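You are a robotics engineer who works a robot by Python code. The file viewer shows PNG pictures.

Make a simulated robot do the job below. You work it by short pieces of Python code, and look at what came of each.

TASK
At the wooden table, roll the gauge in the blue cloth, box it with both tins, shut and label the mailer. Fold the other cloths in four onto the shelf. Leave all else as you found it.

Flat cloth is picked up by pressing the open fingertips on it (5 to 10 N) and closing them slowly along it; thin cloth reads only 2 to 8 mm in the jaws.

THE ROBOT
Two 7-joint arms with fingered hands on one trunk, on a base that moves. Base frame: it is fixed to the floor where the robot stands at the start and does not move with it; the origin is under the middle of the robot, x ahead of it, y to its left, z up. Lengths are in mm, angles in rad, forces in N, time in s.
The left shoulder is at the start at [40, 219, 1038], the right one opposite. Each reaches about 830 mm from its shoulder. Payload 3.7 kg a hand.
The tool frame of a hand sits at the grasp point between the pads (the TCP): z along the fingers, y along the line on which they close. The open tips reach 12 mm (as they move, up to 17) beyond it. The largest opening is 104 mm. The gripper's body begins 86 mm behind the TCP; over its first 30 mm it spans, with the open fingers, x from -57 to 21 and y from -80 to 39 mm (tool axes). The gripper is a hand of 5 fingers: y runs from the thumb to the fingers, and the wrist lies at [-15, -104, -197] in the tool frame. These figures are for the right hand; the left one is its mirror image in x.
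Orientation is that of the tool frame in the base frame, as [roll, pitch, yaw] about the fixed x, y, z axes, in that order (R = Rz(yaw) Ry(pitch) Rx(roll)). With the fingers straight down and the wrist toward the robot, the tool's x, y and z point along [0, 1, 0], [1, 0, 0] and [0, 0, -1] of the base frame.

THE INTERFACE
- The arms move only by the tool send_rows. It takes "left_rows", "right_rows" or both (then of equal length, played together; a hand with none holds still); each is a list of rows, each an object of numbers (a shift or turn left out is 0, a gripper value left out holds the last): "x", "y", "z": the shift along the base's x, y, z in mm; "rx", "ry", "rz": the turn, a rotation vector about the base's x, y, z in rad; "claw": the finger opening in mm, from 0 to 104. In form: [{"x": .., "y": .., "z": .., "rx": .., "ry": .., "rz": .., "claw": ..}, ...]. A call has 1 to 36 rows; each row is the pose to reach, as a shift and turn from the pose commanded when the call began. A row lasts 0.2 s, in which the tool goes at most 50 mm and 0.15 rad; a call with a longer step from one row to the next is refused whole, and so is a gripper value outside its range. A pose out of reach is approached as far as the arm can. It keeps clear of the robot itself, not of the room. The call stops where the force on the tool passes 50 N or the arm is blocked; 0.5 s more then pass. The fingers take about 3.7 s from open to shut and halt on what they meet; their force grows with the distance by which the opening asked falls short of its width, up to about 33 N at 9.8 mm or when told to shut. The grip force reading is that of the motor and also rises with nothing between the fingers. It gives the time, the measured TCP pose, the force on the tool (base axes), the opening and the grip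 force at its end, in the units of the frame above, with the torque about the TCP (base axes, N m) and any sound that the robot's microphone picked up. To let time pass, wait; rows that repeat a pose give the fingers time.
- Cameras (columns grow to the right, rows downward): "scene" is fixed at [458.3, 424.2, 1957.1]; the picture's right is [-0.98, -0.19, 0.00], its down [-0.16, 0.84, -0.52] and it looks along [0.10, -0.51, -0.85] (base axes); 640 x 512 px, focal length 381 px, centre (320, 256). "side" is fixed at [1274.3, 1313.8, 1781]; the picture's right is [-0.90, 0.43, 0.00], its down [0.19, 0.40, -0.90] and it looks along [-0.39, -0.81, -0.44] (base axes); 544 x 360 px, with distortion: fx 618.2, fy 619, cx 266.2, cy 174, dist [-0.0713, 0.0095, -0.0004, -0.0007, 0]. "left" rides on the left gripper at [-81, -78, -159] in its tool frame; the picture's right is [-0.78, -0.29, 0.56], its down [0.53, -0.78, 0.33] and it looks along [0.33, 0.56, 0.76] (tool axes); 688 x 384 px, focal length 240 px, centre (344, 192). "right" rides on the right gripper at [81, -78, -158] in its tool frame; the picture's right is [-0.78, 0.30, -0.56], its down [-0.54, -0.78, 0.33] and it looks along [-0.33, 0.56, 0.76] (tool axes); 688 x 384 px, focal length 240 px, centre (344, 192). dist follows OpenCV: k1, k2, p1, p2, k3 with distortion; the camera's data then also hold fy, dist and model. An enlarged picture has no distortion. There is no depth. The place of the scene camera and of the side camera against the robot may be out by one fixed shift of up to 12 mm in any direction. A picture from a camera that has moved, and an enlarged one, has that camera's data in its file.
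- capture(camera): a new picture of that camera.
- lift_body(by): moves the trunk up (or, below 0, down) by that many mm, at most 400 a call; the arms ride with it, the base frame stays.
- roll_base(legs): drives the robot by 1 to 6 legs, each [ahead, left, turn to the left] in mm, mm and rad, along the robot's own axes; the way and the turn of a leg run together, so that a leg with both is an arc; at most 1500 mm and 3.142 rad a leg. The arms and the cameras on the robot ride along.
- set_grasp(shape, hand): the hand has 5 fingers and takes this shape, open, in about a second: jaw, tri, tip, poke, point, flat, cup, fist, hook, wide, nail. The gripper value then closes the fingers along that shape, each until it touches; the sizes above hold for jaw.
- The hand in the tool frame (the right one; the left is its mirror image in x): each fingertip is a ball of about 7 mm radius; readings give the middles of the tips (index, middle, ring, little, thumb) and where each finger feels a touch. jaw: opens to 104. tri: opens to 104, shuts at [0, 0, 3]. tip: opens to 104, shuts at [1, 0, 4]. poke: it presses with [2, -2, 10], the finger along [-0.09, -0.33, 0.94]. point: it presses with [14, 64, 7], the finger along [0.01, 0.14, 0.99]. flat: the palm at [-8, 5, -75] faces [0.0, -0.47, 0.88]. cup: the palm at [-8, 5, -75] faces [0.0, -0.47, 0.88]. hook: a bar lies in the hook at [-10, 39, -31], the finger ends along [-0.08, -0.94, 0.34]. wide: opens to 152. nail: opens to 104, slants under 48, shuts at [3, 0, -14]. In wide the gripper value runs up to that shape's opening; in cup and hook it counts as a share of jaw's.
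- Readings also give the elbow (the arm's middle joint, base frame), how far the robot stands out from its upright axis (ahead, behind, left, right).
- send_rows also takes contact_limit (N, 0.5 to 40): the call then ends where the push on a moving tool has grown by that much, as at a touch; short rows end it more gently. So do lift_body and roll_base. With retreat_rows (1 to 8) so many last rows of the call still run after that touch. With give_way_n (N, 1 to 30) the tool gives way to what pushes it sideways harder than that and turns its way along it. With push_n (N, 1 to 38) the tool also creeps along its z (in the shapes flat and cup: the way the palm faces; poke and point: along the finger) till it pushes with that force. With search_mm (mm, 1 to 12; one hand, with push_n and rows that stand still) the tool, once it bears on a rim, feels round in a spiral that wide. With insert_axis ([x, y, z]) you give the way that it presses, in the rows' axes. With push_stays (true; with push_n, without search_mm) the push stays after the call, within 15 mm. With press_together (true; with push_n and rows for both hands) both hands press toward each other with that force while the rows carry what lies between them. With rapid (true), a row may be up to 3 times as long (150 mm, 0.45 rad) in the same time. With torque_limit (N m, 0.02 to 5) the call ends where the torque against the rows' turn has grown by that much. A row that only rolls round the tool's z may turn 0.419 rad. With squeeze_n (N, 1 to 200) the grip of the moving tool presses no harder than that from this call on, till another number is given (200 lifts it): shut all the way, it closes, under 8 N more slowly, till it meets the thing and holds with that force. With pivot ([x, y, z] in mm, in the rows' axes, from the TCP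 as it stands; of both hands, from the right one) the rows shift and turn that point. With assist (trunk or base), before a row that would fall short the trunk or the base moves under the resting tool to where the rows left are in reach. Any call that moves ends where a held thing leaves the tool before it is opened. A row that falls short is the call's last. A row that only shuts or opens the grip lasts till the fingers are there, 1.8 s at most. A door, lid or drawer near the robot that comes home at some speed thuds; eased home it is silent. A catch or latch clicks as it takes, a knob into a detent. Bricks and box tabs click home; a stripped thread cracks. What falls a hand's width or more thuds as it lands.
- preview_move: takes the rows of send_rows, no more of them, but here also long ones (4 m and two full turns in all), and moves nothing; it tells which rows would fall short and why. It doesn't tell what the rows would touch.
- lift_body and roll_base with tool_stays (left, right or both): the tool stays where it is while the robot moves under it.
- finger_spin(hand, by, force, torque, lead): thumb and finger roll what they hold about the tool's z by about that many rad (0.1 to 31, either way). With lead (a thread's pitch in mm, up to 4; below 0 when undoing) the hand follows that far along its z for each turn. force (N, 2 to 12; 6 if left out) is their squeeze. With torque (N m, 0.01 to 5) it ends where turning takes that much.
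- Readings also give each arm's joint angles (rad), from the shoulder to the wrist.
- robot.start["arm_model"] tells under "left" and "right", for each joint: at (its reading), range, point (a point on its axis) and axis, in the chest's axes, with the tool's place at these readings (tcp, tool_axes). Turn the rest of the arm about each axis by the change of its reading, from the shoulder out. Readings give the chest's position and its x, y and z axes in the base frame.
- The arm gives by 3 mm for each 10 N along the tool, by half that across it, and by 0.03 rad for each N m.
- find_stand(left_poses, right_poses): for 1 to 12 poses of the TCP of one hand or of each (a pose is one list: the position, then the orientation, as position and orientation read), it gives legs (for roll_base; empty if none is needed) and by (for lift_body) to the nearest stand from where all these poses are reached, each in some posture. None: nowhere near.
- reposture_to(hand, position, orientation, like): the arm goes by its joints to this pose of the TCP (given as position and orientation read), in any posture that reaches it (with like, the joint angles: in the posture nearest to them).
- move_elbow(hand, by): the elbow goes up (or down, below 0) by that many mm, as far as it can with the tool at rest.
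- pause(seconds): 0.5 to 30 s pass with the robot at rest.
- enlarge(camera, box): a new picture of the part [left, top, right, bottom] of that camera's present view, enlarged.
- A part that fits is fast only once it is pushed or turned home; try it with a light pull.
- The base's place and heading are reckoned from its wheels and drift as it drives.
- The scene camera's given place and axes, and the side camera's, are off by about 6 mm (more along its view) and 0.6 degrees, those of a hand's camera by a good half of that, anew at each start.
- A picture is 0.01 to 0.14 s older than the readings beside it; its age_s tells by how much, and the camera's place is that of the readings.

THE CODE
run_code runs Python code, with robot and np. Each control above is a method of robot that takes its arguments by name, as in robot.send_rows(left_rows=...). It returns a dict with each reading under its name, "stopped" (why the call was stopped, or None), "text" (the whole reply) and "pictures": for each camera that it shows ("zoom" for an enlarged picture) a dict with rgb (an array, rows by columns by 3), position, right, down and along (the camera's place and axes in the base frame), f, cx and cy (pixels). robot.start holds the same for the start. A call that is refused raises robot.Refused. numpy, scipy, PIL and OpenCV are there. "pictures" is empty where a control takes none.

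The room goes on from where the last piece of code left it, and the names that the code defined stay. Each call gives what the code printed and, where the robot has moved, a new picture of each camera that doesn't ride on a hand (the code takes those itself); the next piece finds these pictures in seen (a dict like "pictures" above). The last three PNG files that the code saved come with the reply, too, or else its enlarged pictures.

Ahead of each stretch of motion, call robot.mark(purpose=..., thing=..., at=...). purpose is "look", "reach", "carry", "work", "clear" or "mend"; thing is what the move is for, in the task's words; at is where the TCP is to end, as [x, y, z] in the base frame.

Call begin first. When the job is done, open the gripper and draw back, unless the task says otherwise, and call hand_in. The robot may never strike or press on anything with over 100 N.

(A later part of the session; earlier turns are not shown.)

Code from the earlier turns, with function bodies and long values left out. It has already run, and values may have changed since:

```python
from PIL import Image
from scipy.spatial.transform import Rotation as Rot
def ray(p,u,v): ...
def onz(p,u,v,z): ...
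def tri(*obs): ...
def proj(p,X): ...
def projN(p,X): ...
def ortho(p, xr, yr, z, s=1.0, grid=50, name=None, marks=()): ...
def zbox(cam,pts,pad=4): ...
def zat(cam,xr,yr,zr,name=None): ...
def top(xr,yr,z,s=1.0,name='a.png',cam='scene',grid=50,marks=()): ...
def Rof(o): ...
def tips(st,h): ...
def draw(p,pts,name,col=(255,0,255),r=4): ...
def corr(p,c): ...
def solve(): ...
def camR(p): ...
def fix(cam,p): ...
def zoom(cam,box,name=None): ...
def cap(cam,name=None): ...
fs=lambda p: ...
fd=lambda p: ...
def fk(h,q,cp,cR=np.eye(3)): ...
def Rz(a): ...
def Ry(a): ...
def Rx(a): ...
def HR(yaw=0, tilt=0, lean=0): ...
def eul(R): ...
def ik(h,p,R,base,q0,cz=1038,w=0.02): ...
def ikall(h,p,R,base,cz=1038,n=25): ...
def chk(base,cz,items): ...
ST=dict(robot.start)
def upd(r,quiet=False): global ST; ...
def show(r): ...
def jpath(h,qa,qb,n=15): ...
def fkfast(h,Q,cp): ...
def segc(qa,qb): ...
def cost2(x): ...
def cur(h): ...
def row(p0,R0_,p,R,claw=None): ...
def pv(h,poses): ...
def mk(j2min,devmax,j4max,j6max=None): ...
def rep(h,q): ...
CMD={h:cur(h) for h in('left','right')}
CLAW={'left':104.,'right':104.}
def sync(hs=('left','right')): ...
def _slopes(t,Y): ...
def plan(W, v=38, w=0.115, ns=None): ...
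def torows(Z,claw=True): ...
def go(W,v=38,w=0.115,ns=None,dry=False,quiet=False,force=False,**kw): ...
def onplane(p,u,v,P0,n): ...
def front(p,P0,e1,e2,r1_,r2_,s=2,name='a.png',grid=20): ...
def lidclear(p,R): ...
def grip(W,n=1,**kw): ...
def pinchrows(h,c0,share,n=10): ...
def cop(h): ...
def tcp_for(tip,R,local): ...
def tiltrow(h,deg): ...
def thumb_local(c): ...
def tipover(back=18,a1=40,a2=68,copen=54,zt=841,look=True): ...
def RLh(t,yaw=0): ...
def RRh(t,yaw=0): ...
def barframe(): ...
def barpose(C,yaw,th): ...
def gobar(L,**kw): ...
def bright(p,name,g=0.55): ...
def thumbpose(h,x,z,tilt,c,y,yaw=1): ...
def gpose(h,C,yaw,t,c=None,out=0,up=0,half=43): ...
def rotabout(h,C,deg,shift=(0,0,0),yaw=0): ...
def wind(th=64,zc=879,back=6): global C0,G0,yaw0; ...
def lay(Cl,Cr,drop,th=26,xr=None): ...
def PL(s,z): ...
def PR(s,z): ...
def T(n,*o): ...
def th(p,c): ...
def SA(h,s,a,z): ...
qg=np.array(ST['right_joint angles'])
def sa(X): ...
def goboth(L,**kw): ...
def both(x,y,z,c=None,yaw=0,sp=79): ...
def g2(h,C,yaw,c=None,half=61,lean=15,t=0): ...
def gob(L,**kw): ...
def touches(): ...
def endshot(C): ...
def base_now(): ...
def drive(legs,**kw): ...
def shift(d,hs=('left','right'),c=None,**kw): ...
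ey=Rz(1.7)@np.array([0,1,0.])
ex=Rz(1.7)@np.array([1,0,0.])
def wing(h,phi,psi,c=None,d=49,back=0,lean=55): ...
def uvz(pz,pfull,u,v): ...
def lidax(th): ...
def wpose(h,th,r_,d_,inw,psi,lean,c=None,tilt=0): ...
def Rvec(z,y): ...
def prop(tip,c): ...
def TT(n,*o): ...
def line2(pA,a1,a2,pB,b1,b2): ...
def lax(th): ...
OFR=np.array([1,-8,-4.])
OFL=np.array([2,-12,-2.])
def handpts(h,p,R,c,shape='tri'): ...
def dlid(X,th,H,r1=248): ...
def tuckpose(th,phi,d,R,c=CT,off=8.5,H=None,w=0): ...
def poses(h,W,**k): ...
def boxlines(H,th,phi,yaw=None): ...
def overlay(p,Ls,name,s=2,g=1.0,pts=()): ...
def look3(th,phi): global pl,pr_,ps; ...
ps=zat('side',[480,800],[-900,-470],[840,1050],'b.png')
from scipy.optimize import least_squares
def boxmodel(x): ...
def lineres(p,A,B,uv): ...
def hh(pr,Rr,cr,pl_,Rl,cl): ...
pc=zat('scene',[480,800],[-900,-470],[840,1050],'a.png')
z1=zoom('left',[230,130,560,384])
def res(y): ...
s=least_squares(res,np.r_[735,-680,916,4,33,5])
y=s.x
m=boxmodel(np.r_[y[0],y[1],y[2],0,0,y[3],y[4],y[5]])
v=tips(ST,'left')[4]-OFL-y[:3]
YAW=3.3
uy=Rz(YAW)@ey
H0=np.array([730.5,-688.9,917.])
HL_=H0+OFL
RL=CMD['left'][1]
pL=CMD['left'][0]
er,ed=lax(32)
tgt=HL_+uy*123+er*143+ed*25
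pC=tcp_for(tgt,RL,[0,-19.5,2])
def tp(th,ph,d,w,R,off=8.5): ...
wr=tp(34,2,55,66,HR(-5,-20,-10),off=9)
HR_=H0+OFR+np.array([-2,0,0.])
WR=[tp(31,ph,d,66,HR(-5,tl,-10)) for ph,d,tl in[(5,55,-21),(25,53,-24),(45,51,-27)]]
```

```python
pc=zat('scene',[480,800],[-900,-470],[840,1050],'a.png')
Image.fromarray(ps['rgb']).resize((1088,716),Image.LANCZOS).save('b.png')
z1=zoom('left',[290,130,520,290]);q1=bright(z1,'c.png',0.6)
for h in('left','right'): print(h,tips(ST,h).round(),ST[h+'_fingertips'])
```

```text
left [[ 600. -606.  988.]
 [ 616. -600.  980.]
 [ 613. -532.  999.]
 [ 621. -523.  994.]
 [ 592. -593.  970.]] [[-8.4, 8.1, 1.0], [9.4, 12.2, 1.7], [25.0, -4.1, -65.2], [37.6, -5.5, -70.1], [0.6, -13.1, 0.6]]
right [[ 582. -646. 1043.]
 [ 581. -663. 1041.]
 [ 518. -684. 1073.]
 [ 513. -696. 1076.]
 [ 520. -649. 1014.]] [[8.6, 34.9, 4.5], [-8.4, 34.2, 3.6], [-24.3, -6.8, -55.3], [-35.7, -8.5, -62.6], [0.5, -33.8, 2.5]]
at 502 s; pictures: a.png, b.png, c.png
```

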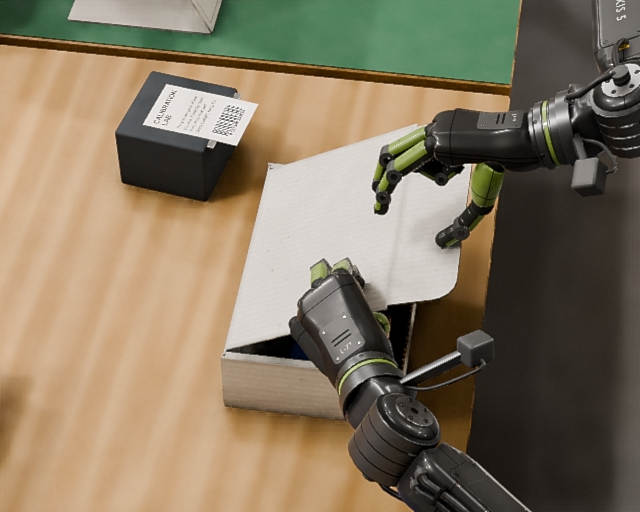

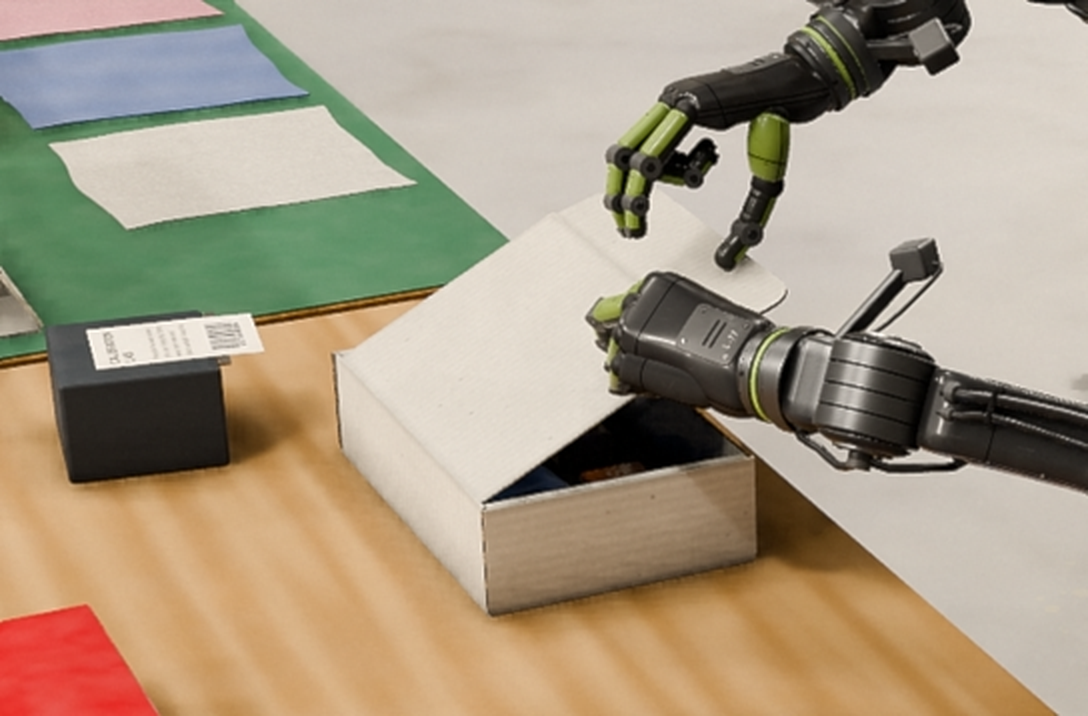

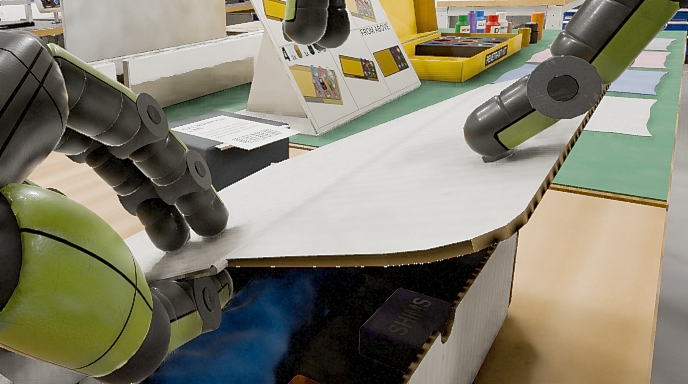

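```python
def res(y):
    x=np.r_[y[0],y[1],y[2],0,0,y[3],y[4],y[5]]
    m=boxmodel(x);r=[]
    for k,p,uv in[('BLt',pc,(222,355)),('BLb',pc,(224,405)),('BRt',pc,(270,164)),('CL',pc,(386,306)),('CR',pc,(417,125)),('BLt',ps,(241,253)),('BLb',ps,(245,307)),('BRt',ps,(166,178)),('BRb',ps,(171,225)),('FLt',ps,(377,229)),('FLb',ps,(377.5,278)),('CR',ps,(278,107))]:
        r+=list(proj(p,m[k])-uv)
    r+=list((proj(z1,m['CL']+OFL)-(226,262))*0.15)
    tipA=m['C']+m['t']*66+m['b']*100;tipB=m['C']+m['t']*66-m['b']*50
    r+=[lineres(z1,tipA+OFL,tipB+OFL,(560,163))*0.15,lineres(pc,tipA,tipB,(460,265))]
    r+=[((tips(ST,'right')[4]-OFR-m['C'])@np.cross(m['b'],m['t'])-8.5)*0.5]
    return np.array(r)
s=least_squares(res,np.r_[735,-680,916,4,33,5]);print(s.x.round(1),s.fun.round(1))
y=s.x;m=boxmodel(np.r_[y[0],y[1],y[2],0,0,y[3],y[4],y[5]])
v=tips(ST,'right')[4]-OFR-m['C'];print('R thumb d',v@m['t'],'w',v@m['b'],'off',v@np.cross(m['b'],m['t']))
for i in(0,1,4):
    v=tips(ST,'left')[i]-OFL-y[:3];print('L r',v@m['er'],'w',v@m['b'],'depth',v@m['ed'])
print(m['C'])
```

```text
[ 732.8 -692.8  916.7    2.1   26.    11.2] [-0.  -0.6  1.2 -0.1 -0.4 -1.3  0.4  2.2  0.4 -1.3 -0.4  0.9 -0.8  1.5
  0.8 -2.2 -0.   1.1  0.3 -2.1  1.2  2.  -1.6 -0.8 -0.7  0.6 -0.7  0.9
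 -0. ]
R thumb d 52.950238515736864 w 59.85775565216875 off 8.468218511476847
L r 149.90055378703522 w 104.30125710686623 depth -8.56272527431271
L r 132.20483633493618 w 108.87351757755096 depth -8.252857490106447
L r 149.35318956983403 w 116.83963710480528 depth 10.752797484365397
[ 570.22 -698.93  995.98]
at 502 s; pictures: none, as the robot has not moved
```

```python
YAW=2.1;ux=Rz(YAW)@ex;uy=Rz(YAW)@ey;H0=np.array([732.8,-692.8,916.7]);HR_=H0+OFR;HL_=H0+OFL
def hrot(h,p,R,dth):
    Hh=HL_ if h=='left' else HR_
    Q=Rot.from_rotvec(uy*np.radians(dth)).as_matrix();return (Hh+Q@(p-Hh),Q@R,None)
sync()
wl=hrot('left',*CMD['left'],3.0);print(wl[0]-CMD['left'][0])
WR=[tp(28,ph,d,60,HR(-5,tl,-10),off=7.5) for ph,d,tl in[(30,52,-27),(45,50.5,-28),(60,49,-29)]]
print(CMD['right'][0].round(),[w[0].round() for w in WR])
robot.mark(purpose='work',thing='mailer tuck flap',at=[float(x) for x in WR[-1][0]])
r=go({'right':WR,'left':[wl]*3},v=8)
look3(28,60)
```

```text
[3.53 0.23 6.57]
[ 549. -652. 1031.] [array([ 548., -658., 1022.]), array([ 550., -658., 1009.]), array([ 554., -658.,  998.])]
t 503.3 stopped: None base [46.4, -687.3, -0.011] chest [48.7, -685.4, 1106.0]
  left [604.5, -598.4, 984.8] [2.349, 0.648, 0.538] F [1.2, -1.7, -7.9] w 16.5 12.7 q [ 0.9   0.8  -0.81  1.57  2.18 -0.64 -0.39] elb [282.0, -253.9, 974.0]
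  right [553.0, -656.6, 999.1] [2.636, -0.156, 1.566] F [-1.1, 0.9, 5.5] w 61.9 0.0 q [ 1.76  0.28 -1.71  2.04  0.54 -1.59  1.92] elb [386.9, -980.1, 1161.9]
  | left_touch: [-, [11.8, 9.4, 10.1], -, -, [-0.3, -17.4, -24.9]]
  | right_touch: [-, -, -, -, [-9.0, -45.4, 10.4]]
  | left joints allow a turn about the tool's z of: [1.571, -0.349]
  | right joints allow a turn about the tool's z of: [1.396, -1.571]
at 503 s; pictures: scene, side, a.png, b.png, c.png
```

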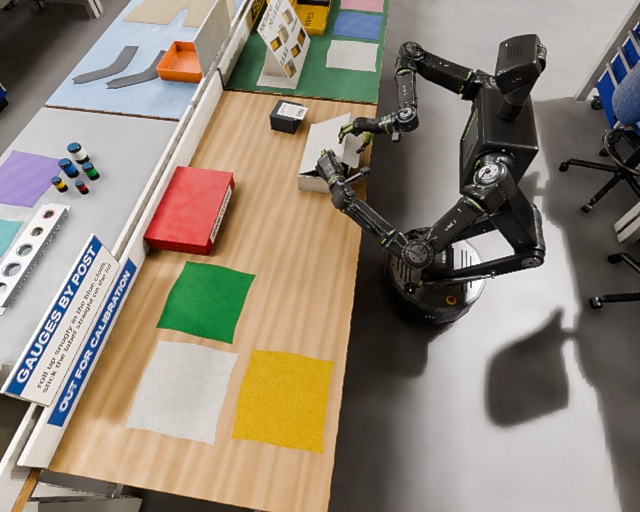

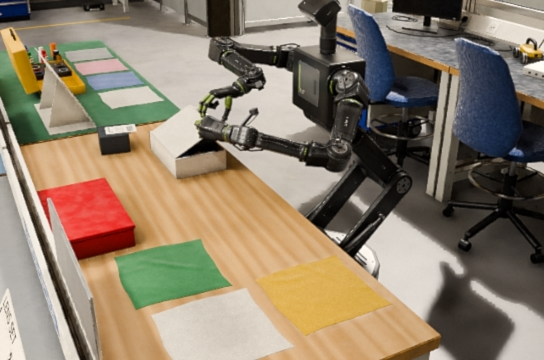

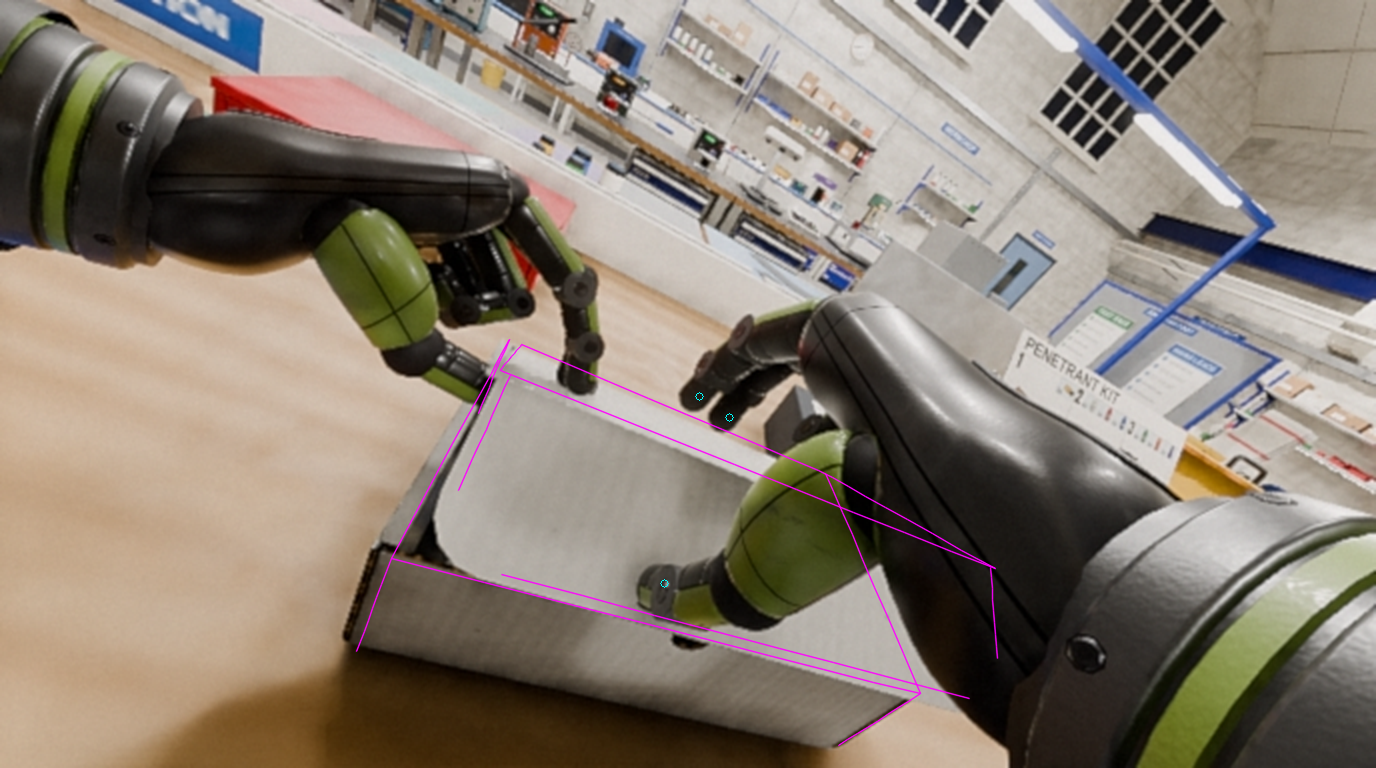

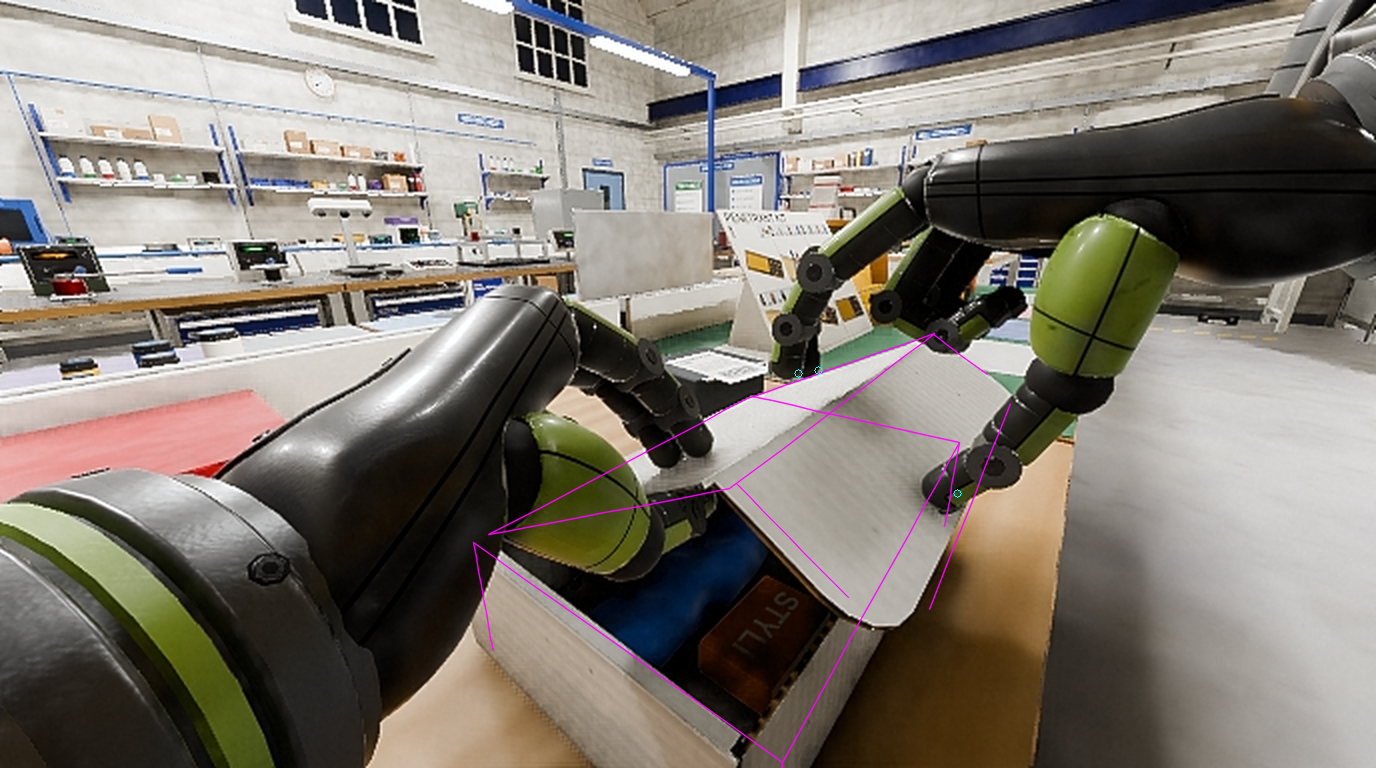

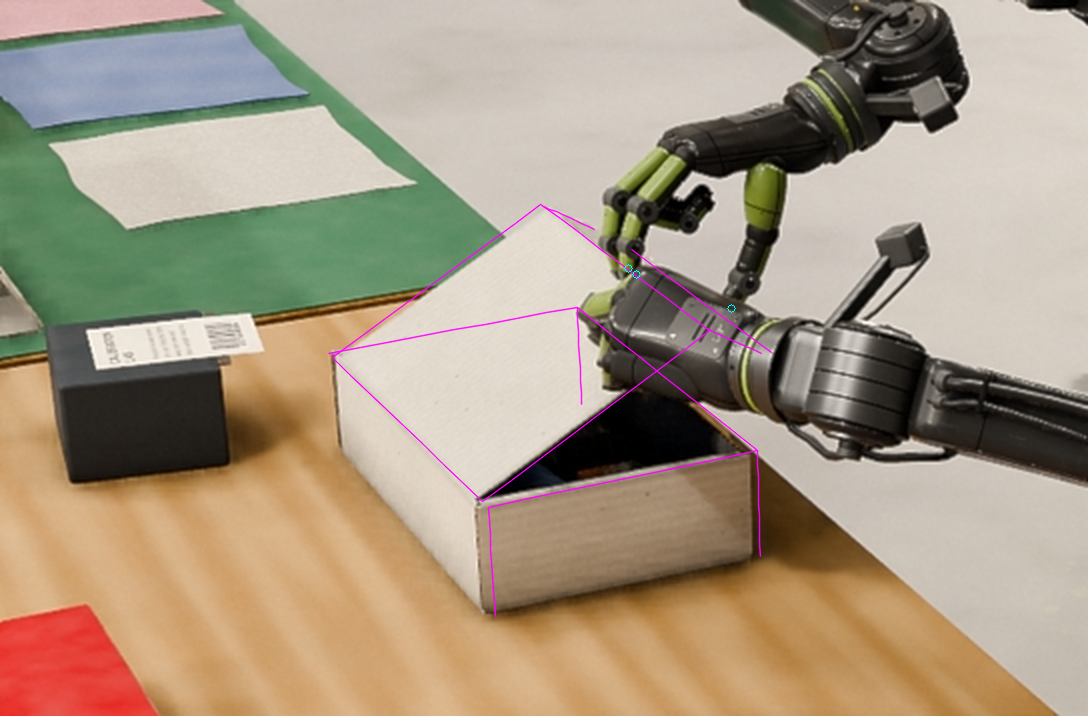

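```python
print(ST['right_fingertips'])
H0=np.array([734.3,-692.8,916.7]);HR_=H0+OFR;HL_=H0+OFL;YAW=1.6;ux=Rz(YAW)@ex;uy=Rz(YAW)@ey
def tp2(th,ph,d,w,R,c=66,off=8.5): return tuckpose(th,ph,d,R,c=c,H=HR_,w=w,off=off)[:2]+(None,)
WR=[tp2(28,ph,d,58,HR(-5,tl,-10),c) for ph,d,tl,c in[(76,48,-31,64),(92,46,-33,66),(109,44,-35,68)]]
print(CMD['right'][0].round(),[w[0].round() for w in WR],[hh(w[0],w[1],56,*cur('left'),16) for w in WR])
robot.mark(purpose='work',thing='mailer tuck flap',at=[float(x) for x in WR[-1][0]])
r=go({'right':WR},v=8)
look3(28,109)
```

```text
[[8.6, 34.9, 4.5], [-8.4, 34.2, 3.6], [-24.3, -6.8, -55.3], [-35.7, -8.5, -62.6], [-2.9, -41.7, 2.7]]
[ 554. -658.  998.] [array([ 566., -658.,  990.]), array([ 577., -657.,  984.]), array([ 589., -656.,  982.])] [(32, 0, 0), (29, 0, 0), (28, 0, 0)]
t 505.4 stopped: None base [46.4, -687.3, -0.011] chest [48.3, -685.1, 1106.1]
  left [606.7, -596.2, 990.0] [2.346, 0.646, 0.54] F [5.8, 0.8, -0.5] w 12.9 12.3 q [ 0.91  0.8  -0.81  1.56  2.18 -0.65 -0.38] elb [283.0, -252.9, 976.0]
  right [585.6, -656.1, 979.9] [2.533, -0.139, 1.585] F [-6.3, 0.1, 1.3] w 55.4 0.1 q [ 1.71  0.27 -1.8   1.96  0.36 -1.53  1.95] elb [390.9, -976.2, 1146.1]
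  | left_touch: [[-6.9, 3.5, 4.6], [11.1, 10.4, 11.4], -, -, [0.3, -4.6, 0.3]]
  | right_touch: [-, -, [-29.3, 8.9, -30.2], -, [0.0, -32.7, 6.9]]
  | right joints allow a turn about the tool's z of: [1.396, -3.665]
at 505 s; pictures: scene, side, a.png, b.png, c.png
```

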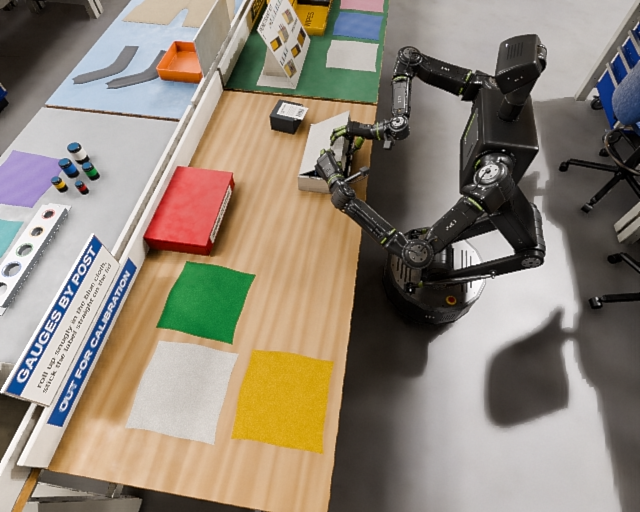

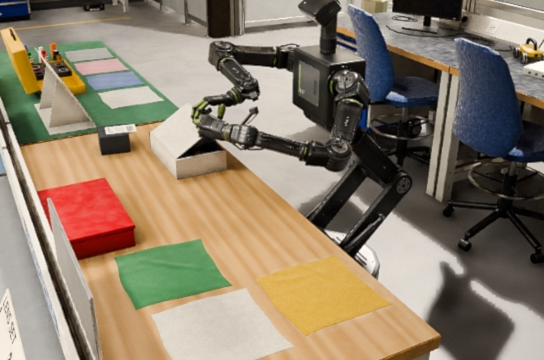

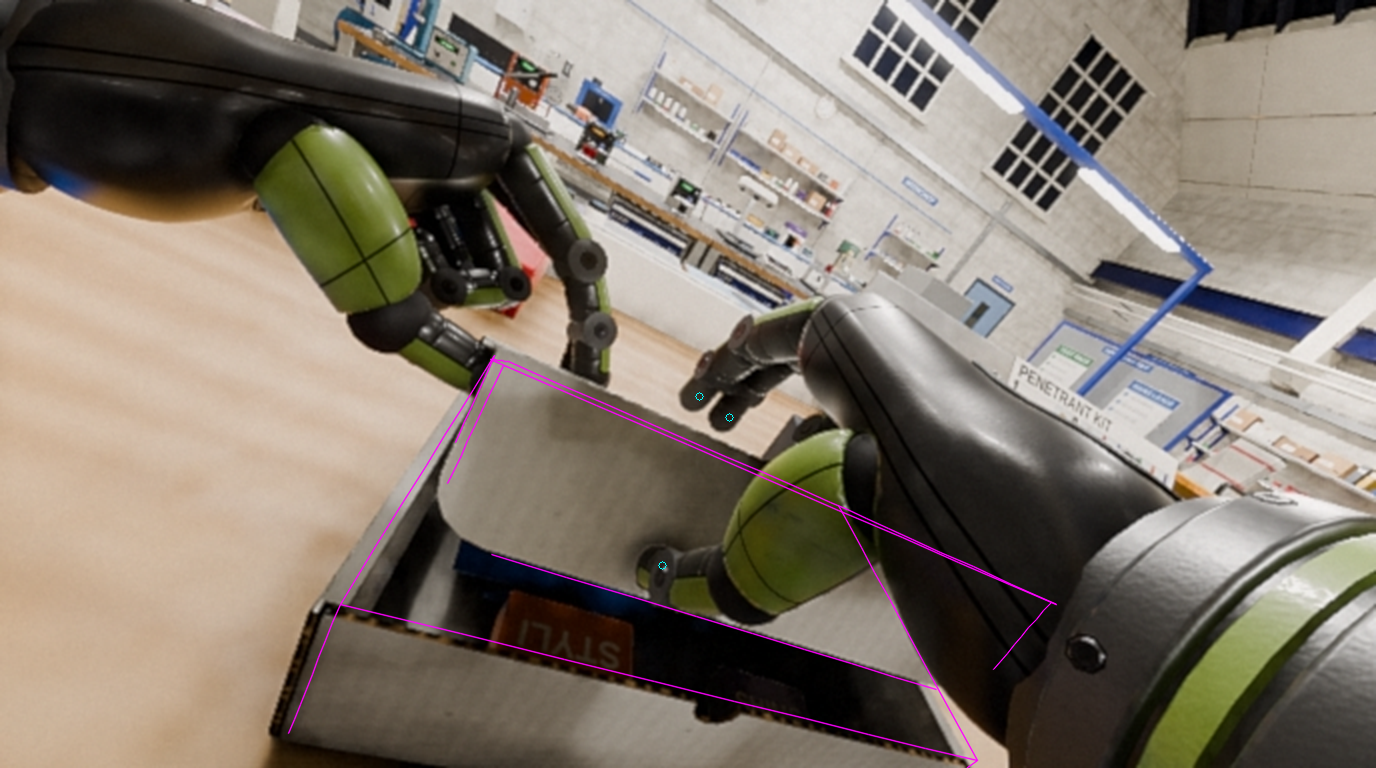

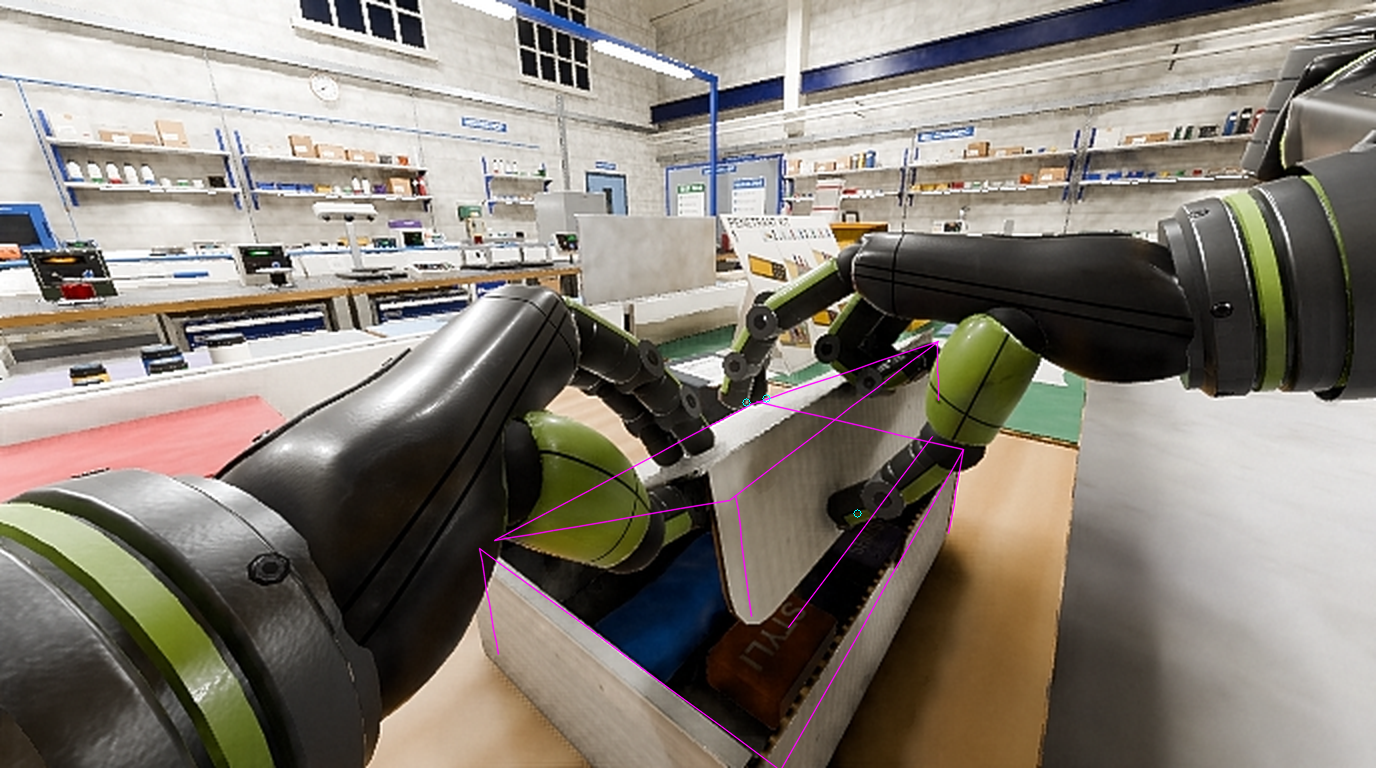

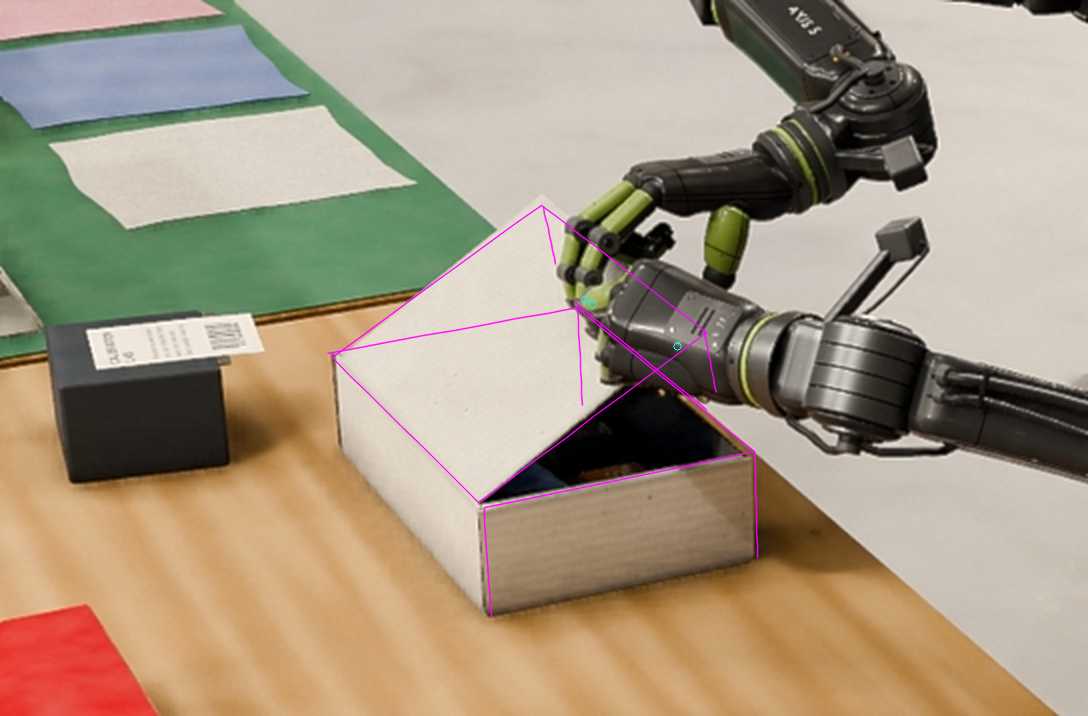

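```python
z1=zoom('left',[270,170,430,300]);q1=bright(z1,'a.png',0.5)
pc=zat('scene',[480,800],[-900,-470],[840,1050],'b.png')
ps=zat('side',[480,800],[-900,-470],[840,1050]);Image.fromarray(ps['rgb']).resize((1088,716),Image.LANCZOS).save('c.png')
for h in('left','right'): print(h,tips(ST,h).round())
print(qg)
```

```text
left [[ 608. -604.  998.]
 [ 622. -600.  991.]
 [ 620. -530. 1009.]
 [ 628. -521. 1003.]
 [ 599. -593.  983.]]
right [[ 617. -649.  997.]
 [ 616. -666.  995.]
 [ 549. -686. 1018.]
 [ 543. -699. 1021.]
 [ 557. -653.  957.]]
[ 2.07  0.67 -1.36  1.71  2.15 -1.37  0.34]
at 505 s; pictures: a.png, b.png, c.png
```

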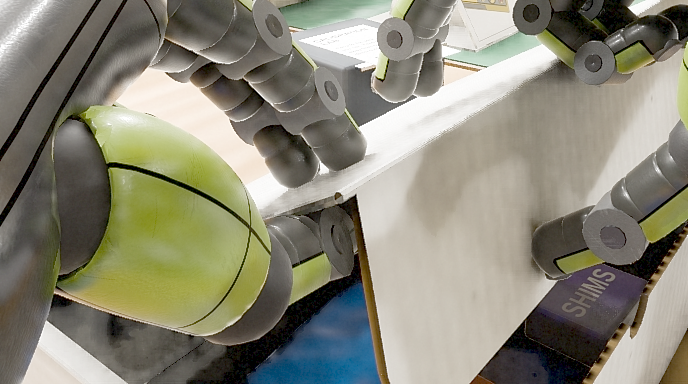

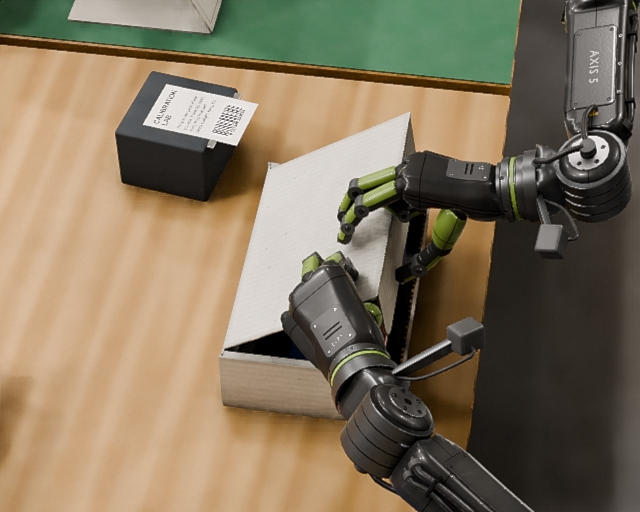

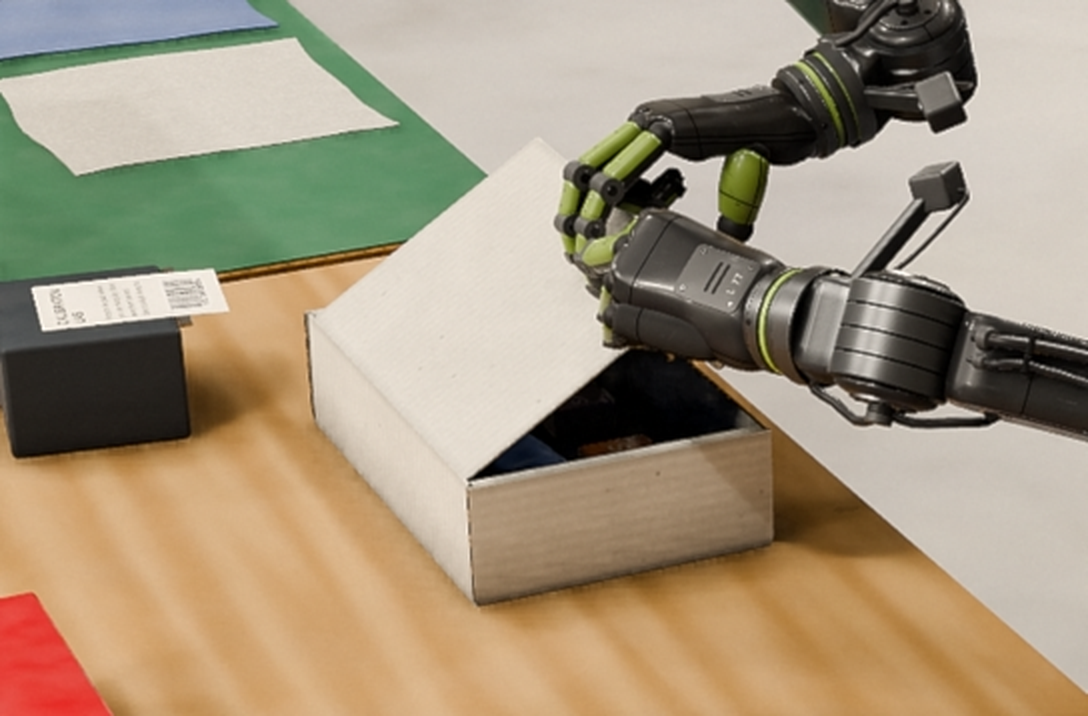

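```python
sync()
pL,RL=CMD['left'];pR,RR=CMD['right']
er,ed=lax(30)
wl=(pL+RL[:,1]*4-er*10+uy*4,RL,56)
wr=(pR-ux*3,RR,None)
robot.mark(purpose='clear',thing='mailer lid',at=[float(x) for x in wl[0]])
CLAW['left']=13
r=go({'left':[wl],'right':[wr]},ns=[7])
z1=zoom('left',[270,170,430,300]);q1=bright(z1,'a.png',0.5)
z3=zoom('right',[160,150,400,330]);q3=bright(z3,'b.png',0.5)
ps=zat('side',[540,760],[-700,-500],[860,1020]);bright(ps,'c.png',0.6)
for h in('left','right'): print(h,tips(ST,h).round())
```

```text
t 507.3 stopped: None base [46.4, -687.3, -0.011] chest [47.6, -685.7, 1106.2]
  left [614.8, -594.8, 983.4] [2.361, 0.649, 0.54] F [-0.1, 0.1, -0.1] w 61.9 0.0 q [ 0.92  0.77 -0.8   1.5   2.19 -0.69 -0.41] elb [289.0, -259.9, 973.9]
  right [584.9, -657.0, 980.7] [2.531, -0.142, 1.584] F [-2.5, -0.5, 1.6] w 55.4 0.1 q [ 1.71  0.27 -1.8   1.97  0.36 -1.53  1.95] elb [390.9, -976.2, 1146.1]
  | left_touch: [-, -, -, -, [-2.7, -41.6, 1.9]]
  | right_touch: [-, -, -, -, [0.5, -32.5, 9.3]]
  | left joints allow a turn about the tool's z of: [1.396, -0.349]
  | right joints allow a turn about the tool's z of: [1.396, -3.665]
left [[ 634. -614. 1005.]
 [ 646. -608.  996.]
 [ 627. -536.  996.]
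 [ 634. -526.  992.]
 [ 582. -579.  958.]]
right [[ 616. -650.  998.]
 [ 616. -668.  997.]
 [ 548. -689. 1018.]
 [ 543. -699. 1022.]
 [ 557. -654.  958.]]
at 507 s; pictures: scene, side, a.png, b.png, c.png
```

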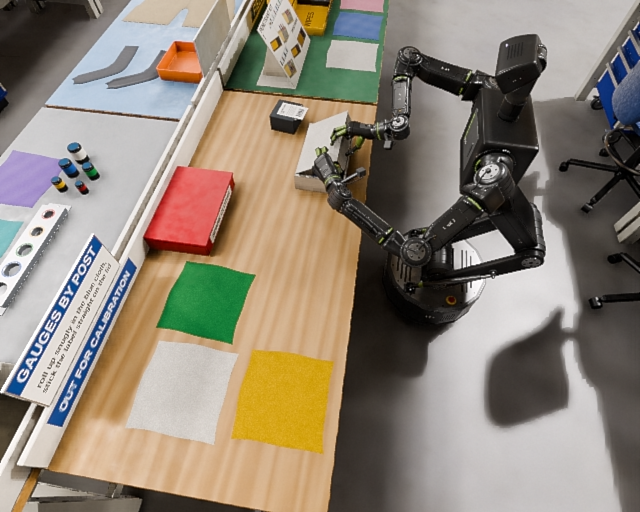

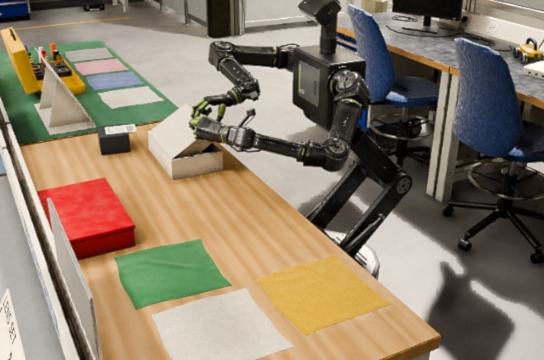

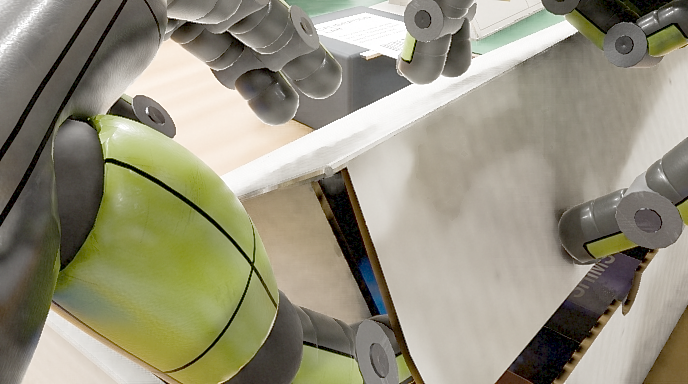

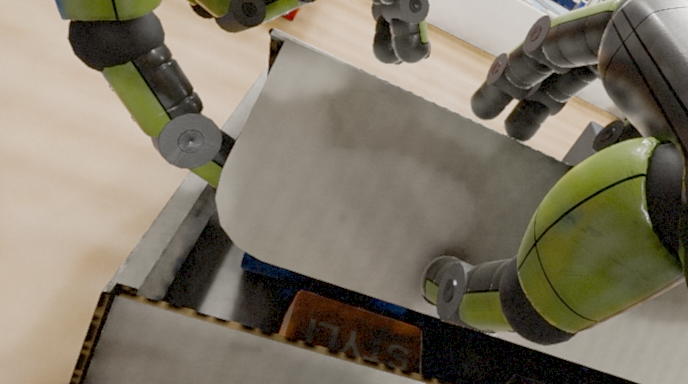

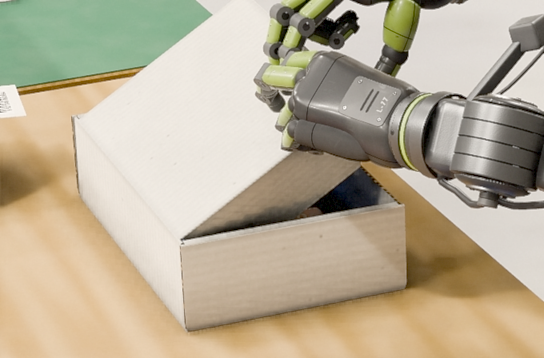

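```python
pc=zat('scene',[480,800],[-900,-470],[840,1050],'a.png')
ps=zat('side',[480,800],[-900,-470],[840,1050]);Image.fromarray(ps['rgb']).resize((1088,716),Image.LANCZOS).save('b.png')
pr_=cap('right');pl=cap('left');overlay(pr_,[],'c.png',g=0.7)
```

```text
at 507 s; pictures: a.png, b.png, c.png
```

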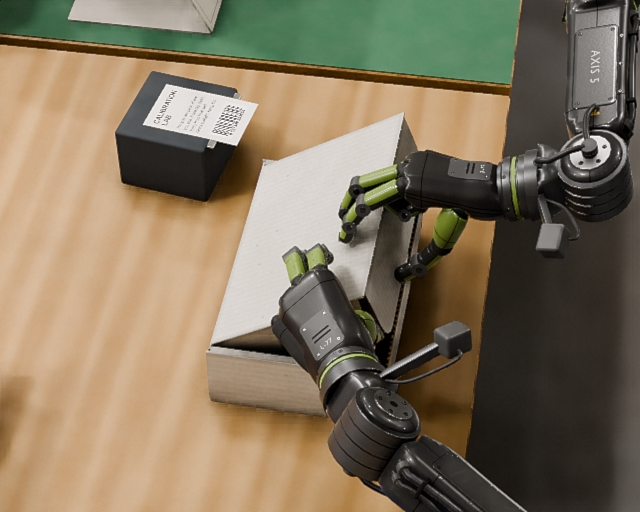

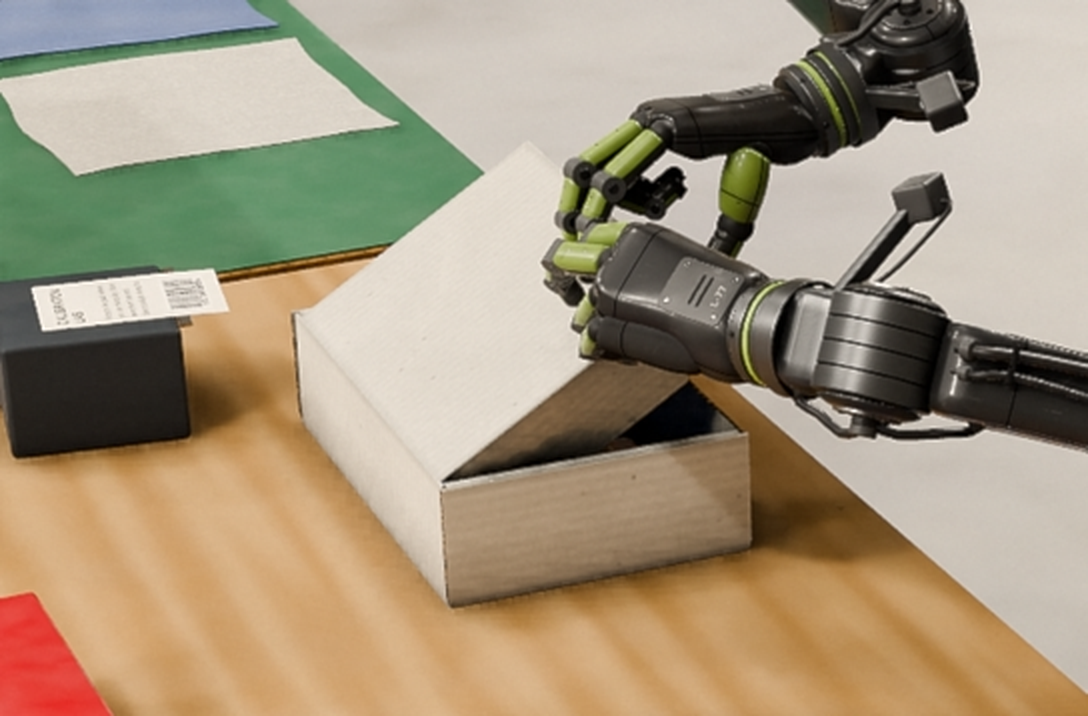

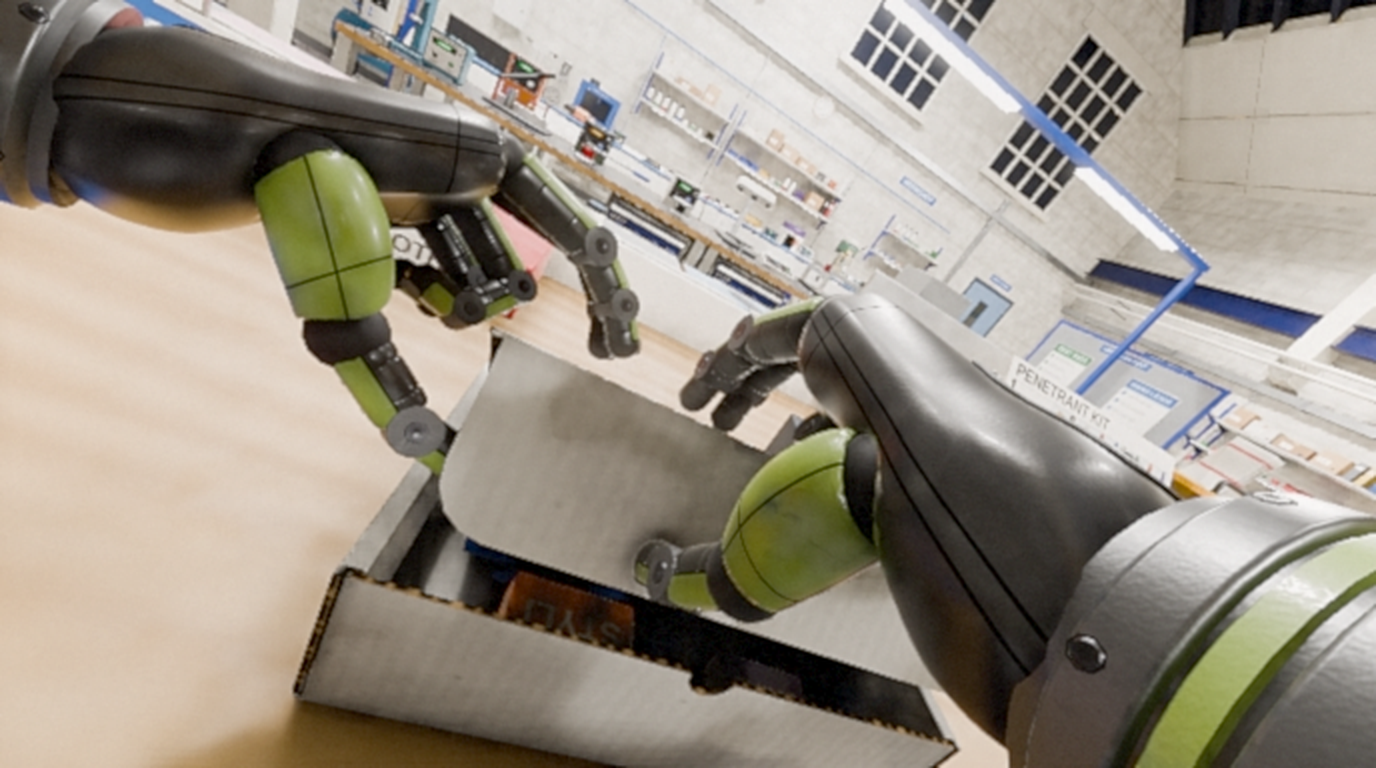

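```python
def res(y):
    x=np.r_[y[0],y[1],y[2],0,0,y[3],y[4],y[5]]
    m=boxmodel(x);r=[]
    for k,p,uv in[('BLt',pc,(207,351)),('BLb',pc,(210,401)),('BRt',pc,(263,160)),('CL',pc,(364,297)),('CR',pc,(404,113)),('BLt',ps,(221,245)),('BLb',ps,(225,302)),('BRt',ps,(146,157)),('BRb',ps,(151,208)),('FLt',ps,(374,217)),('FLb',ps,(375.5,272)),('CR',ps,(264.5,71))]:
        r+=list(proj(p,m[k])-uv)
    tipA=m['C']+m['t']*66+m['b']*100;tipB=m['C']+m['t']*66-m['b']*50
    r+=[lineres(pr_,tipA+OFR,tipB+OFR,(280,289))*0.3,lineres(pc,tipA,tipB,(417,220))]
    r+=[((tips(ST,'right')[4]-OFR-m['C'])@np.cross(m['b'],m['t'])-8.5)*0.5]
    return np.array(r)
s=least_squares(res,np.r_[745,-690,916,0,30,95]);print(s.x.round(1),s.fun.round(1))
y=s.x;m=boxmodel(np.r_[y[0],y[1],y[2],0,0,y[3],y[4],y[5]])
v=tips(ST,'right')[4]-OFR-m['C'];print('R thumb d',v@m['t'],'w',v@m['b'],'off',v@np.cross(m['b'],m['t']))
for h,O in(('left',OFL),('right',OFR)):
  for i in(0,1,4):
    v=tips(ST,h)[i]-O-y[:3];print(h,i,'r %.0f w %.0f depth %.0f'%(v@m['er'],v@m['b'],v@m['ed']))
print(m['C'])
YAW=y[3];ux=Rz(YAW)@ex;uy=Rz(YAW)@ey;H0=y[:3].copy();HR_=H0+OFR;HL_=H0+OFL
overlay(pr_,boxlines(H0+OFR,y[4],y[5]),'a.png',g=0.7);overlay(pl,boxlines(H0+OFL,y[4],y[5]),'b.png',g=0.7)
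```

```text
[ 745.2 -695.5  917.6    0.6   29.8   92.3] [-0.2 -1.3  0.7 -0.7 -0.3 -0.5  0.4  0.4  0.6  0.7 -0.5 -1.5 -0.4  2.4
 -0.2 -1.6 -0.4  3.3  1.  -2.1  1.2  2.1 -0.4  0.5  3.6 -0.3 -0.7]
R thumb d 54.90189689457866 w 52.04361130889261 off 7.072153565821781
left 0 r 142 w 95 depth -22
left 1 r 126 w 100 depth -20
left 4 r 163 w 130 depth 44
right 0 r 154 w 55 depth -9
right 1 r 154 w 37 depth -8
right 4 r 186 w 52 depth 55
[ 588.21 -697.24 1007.63]
at 507 s; pictures: a.png, b.png
```

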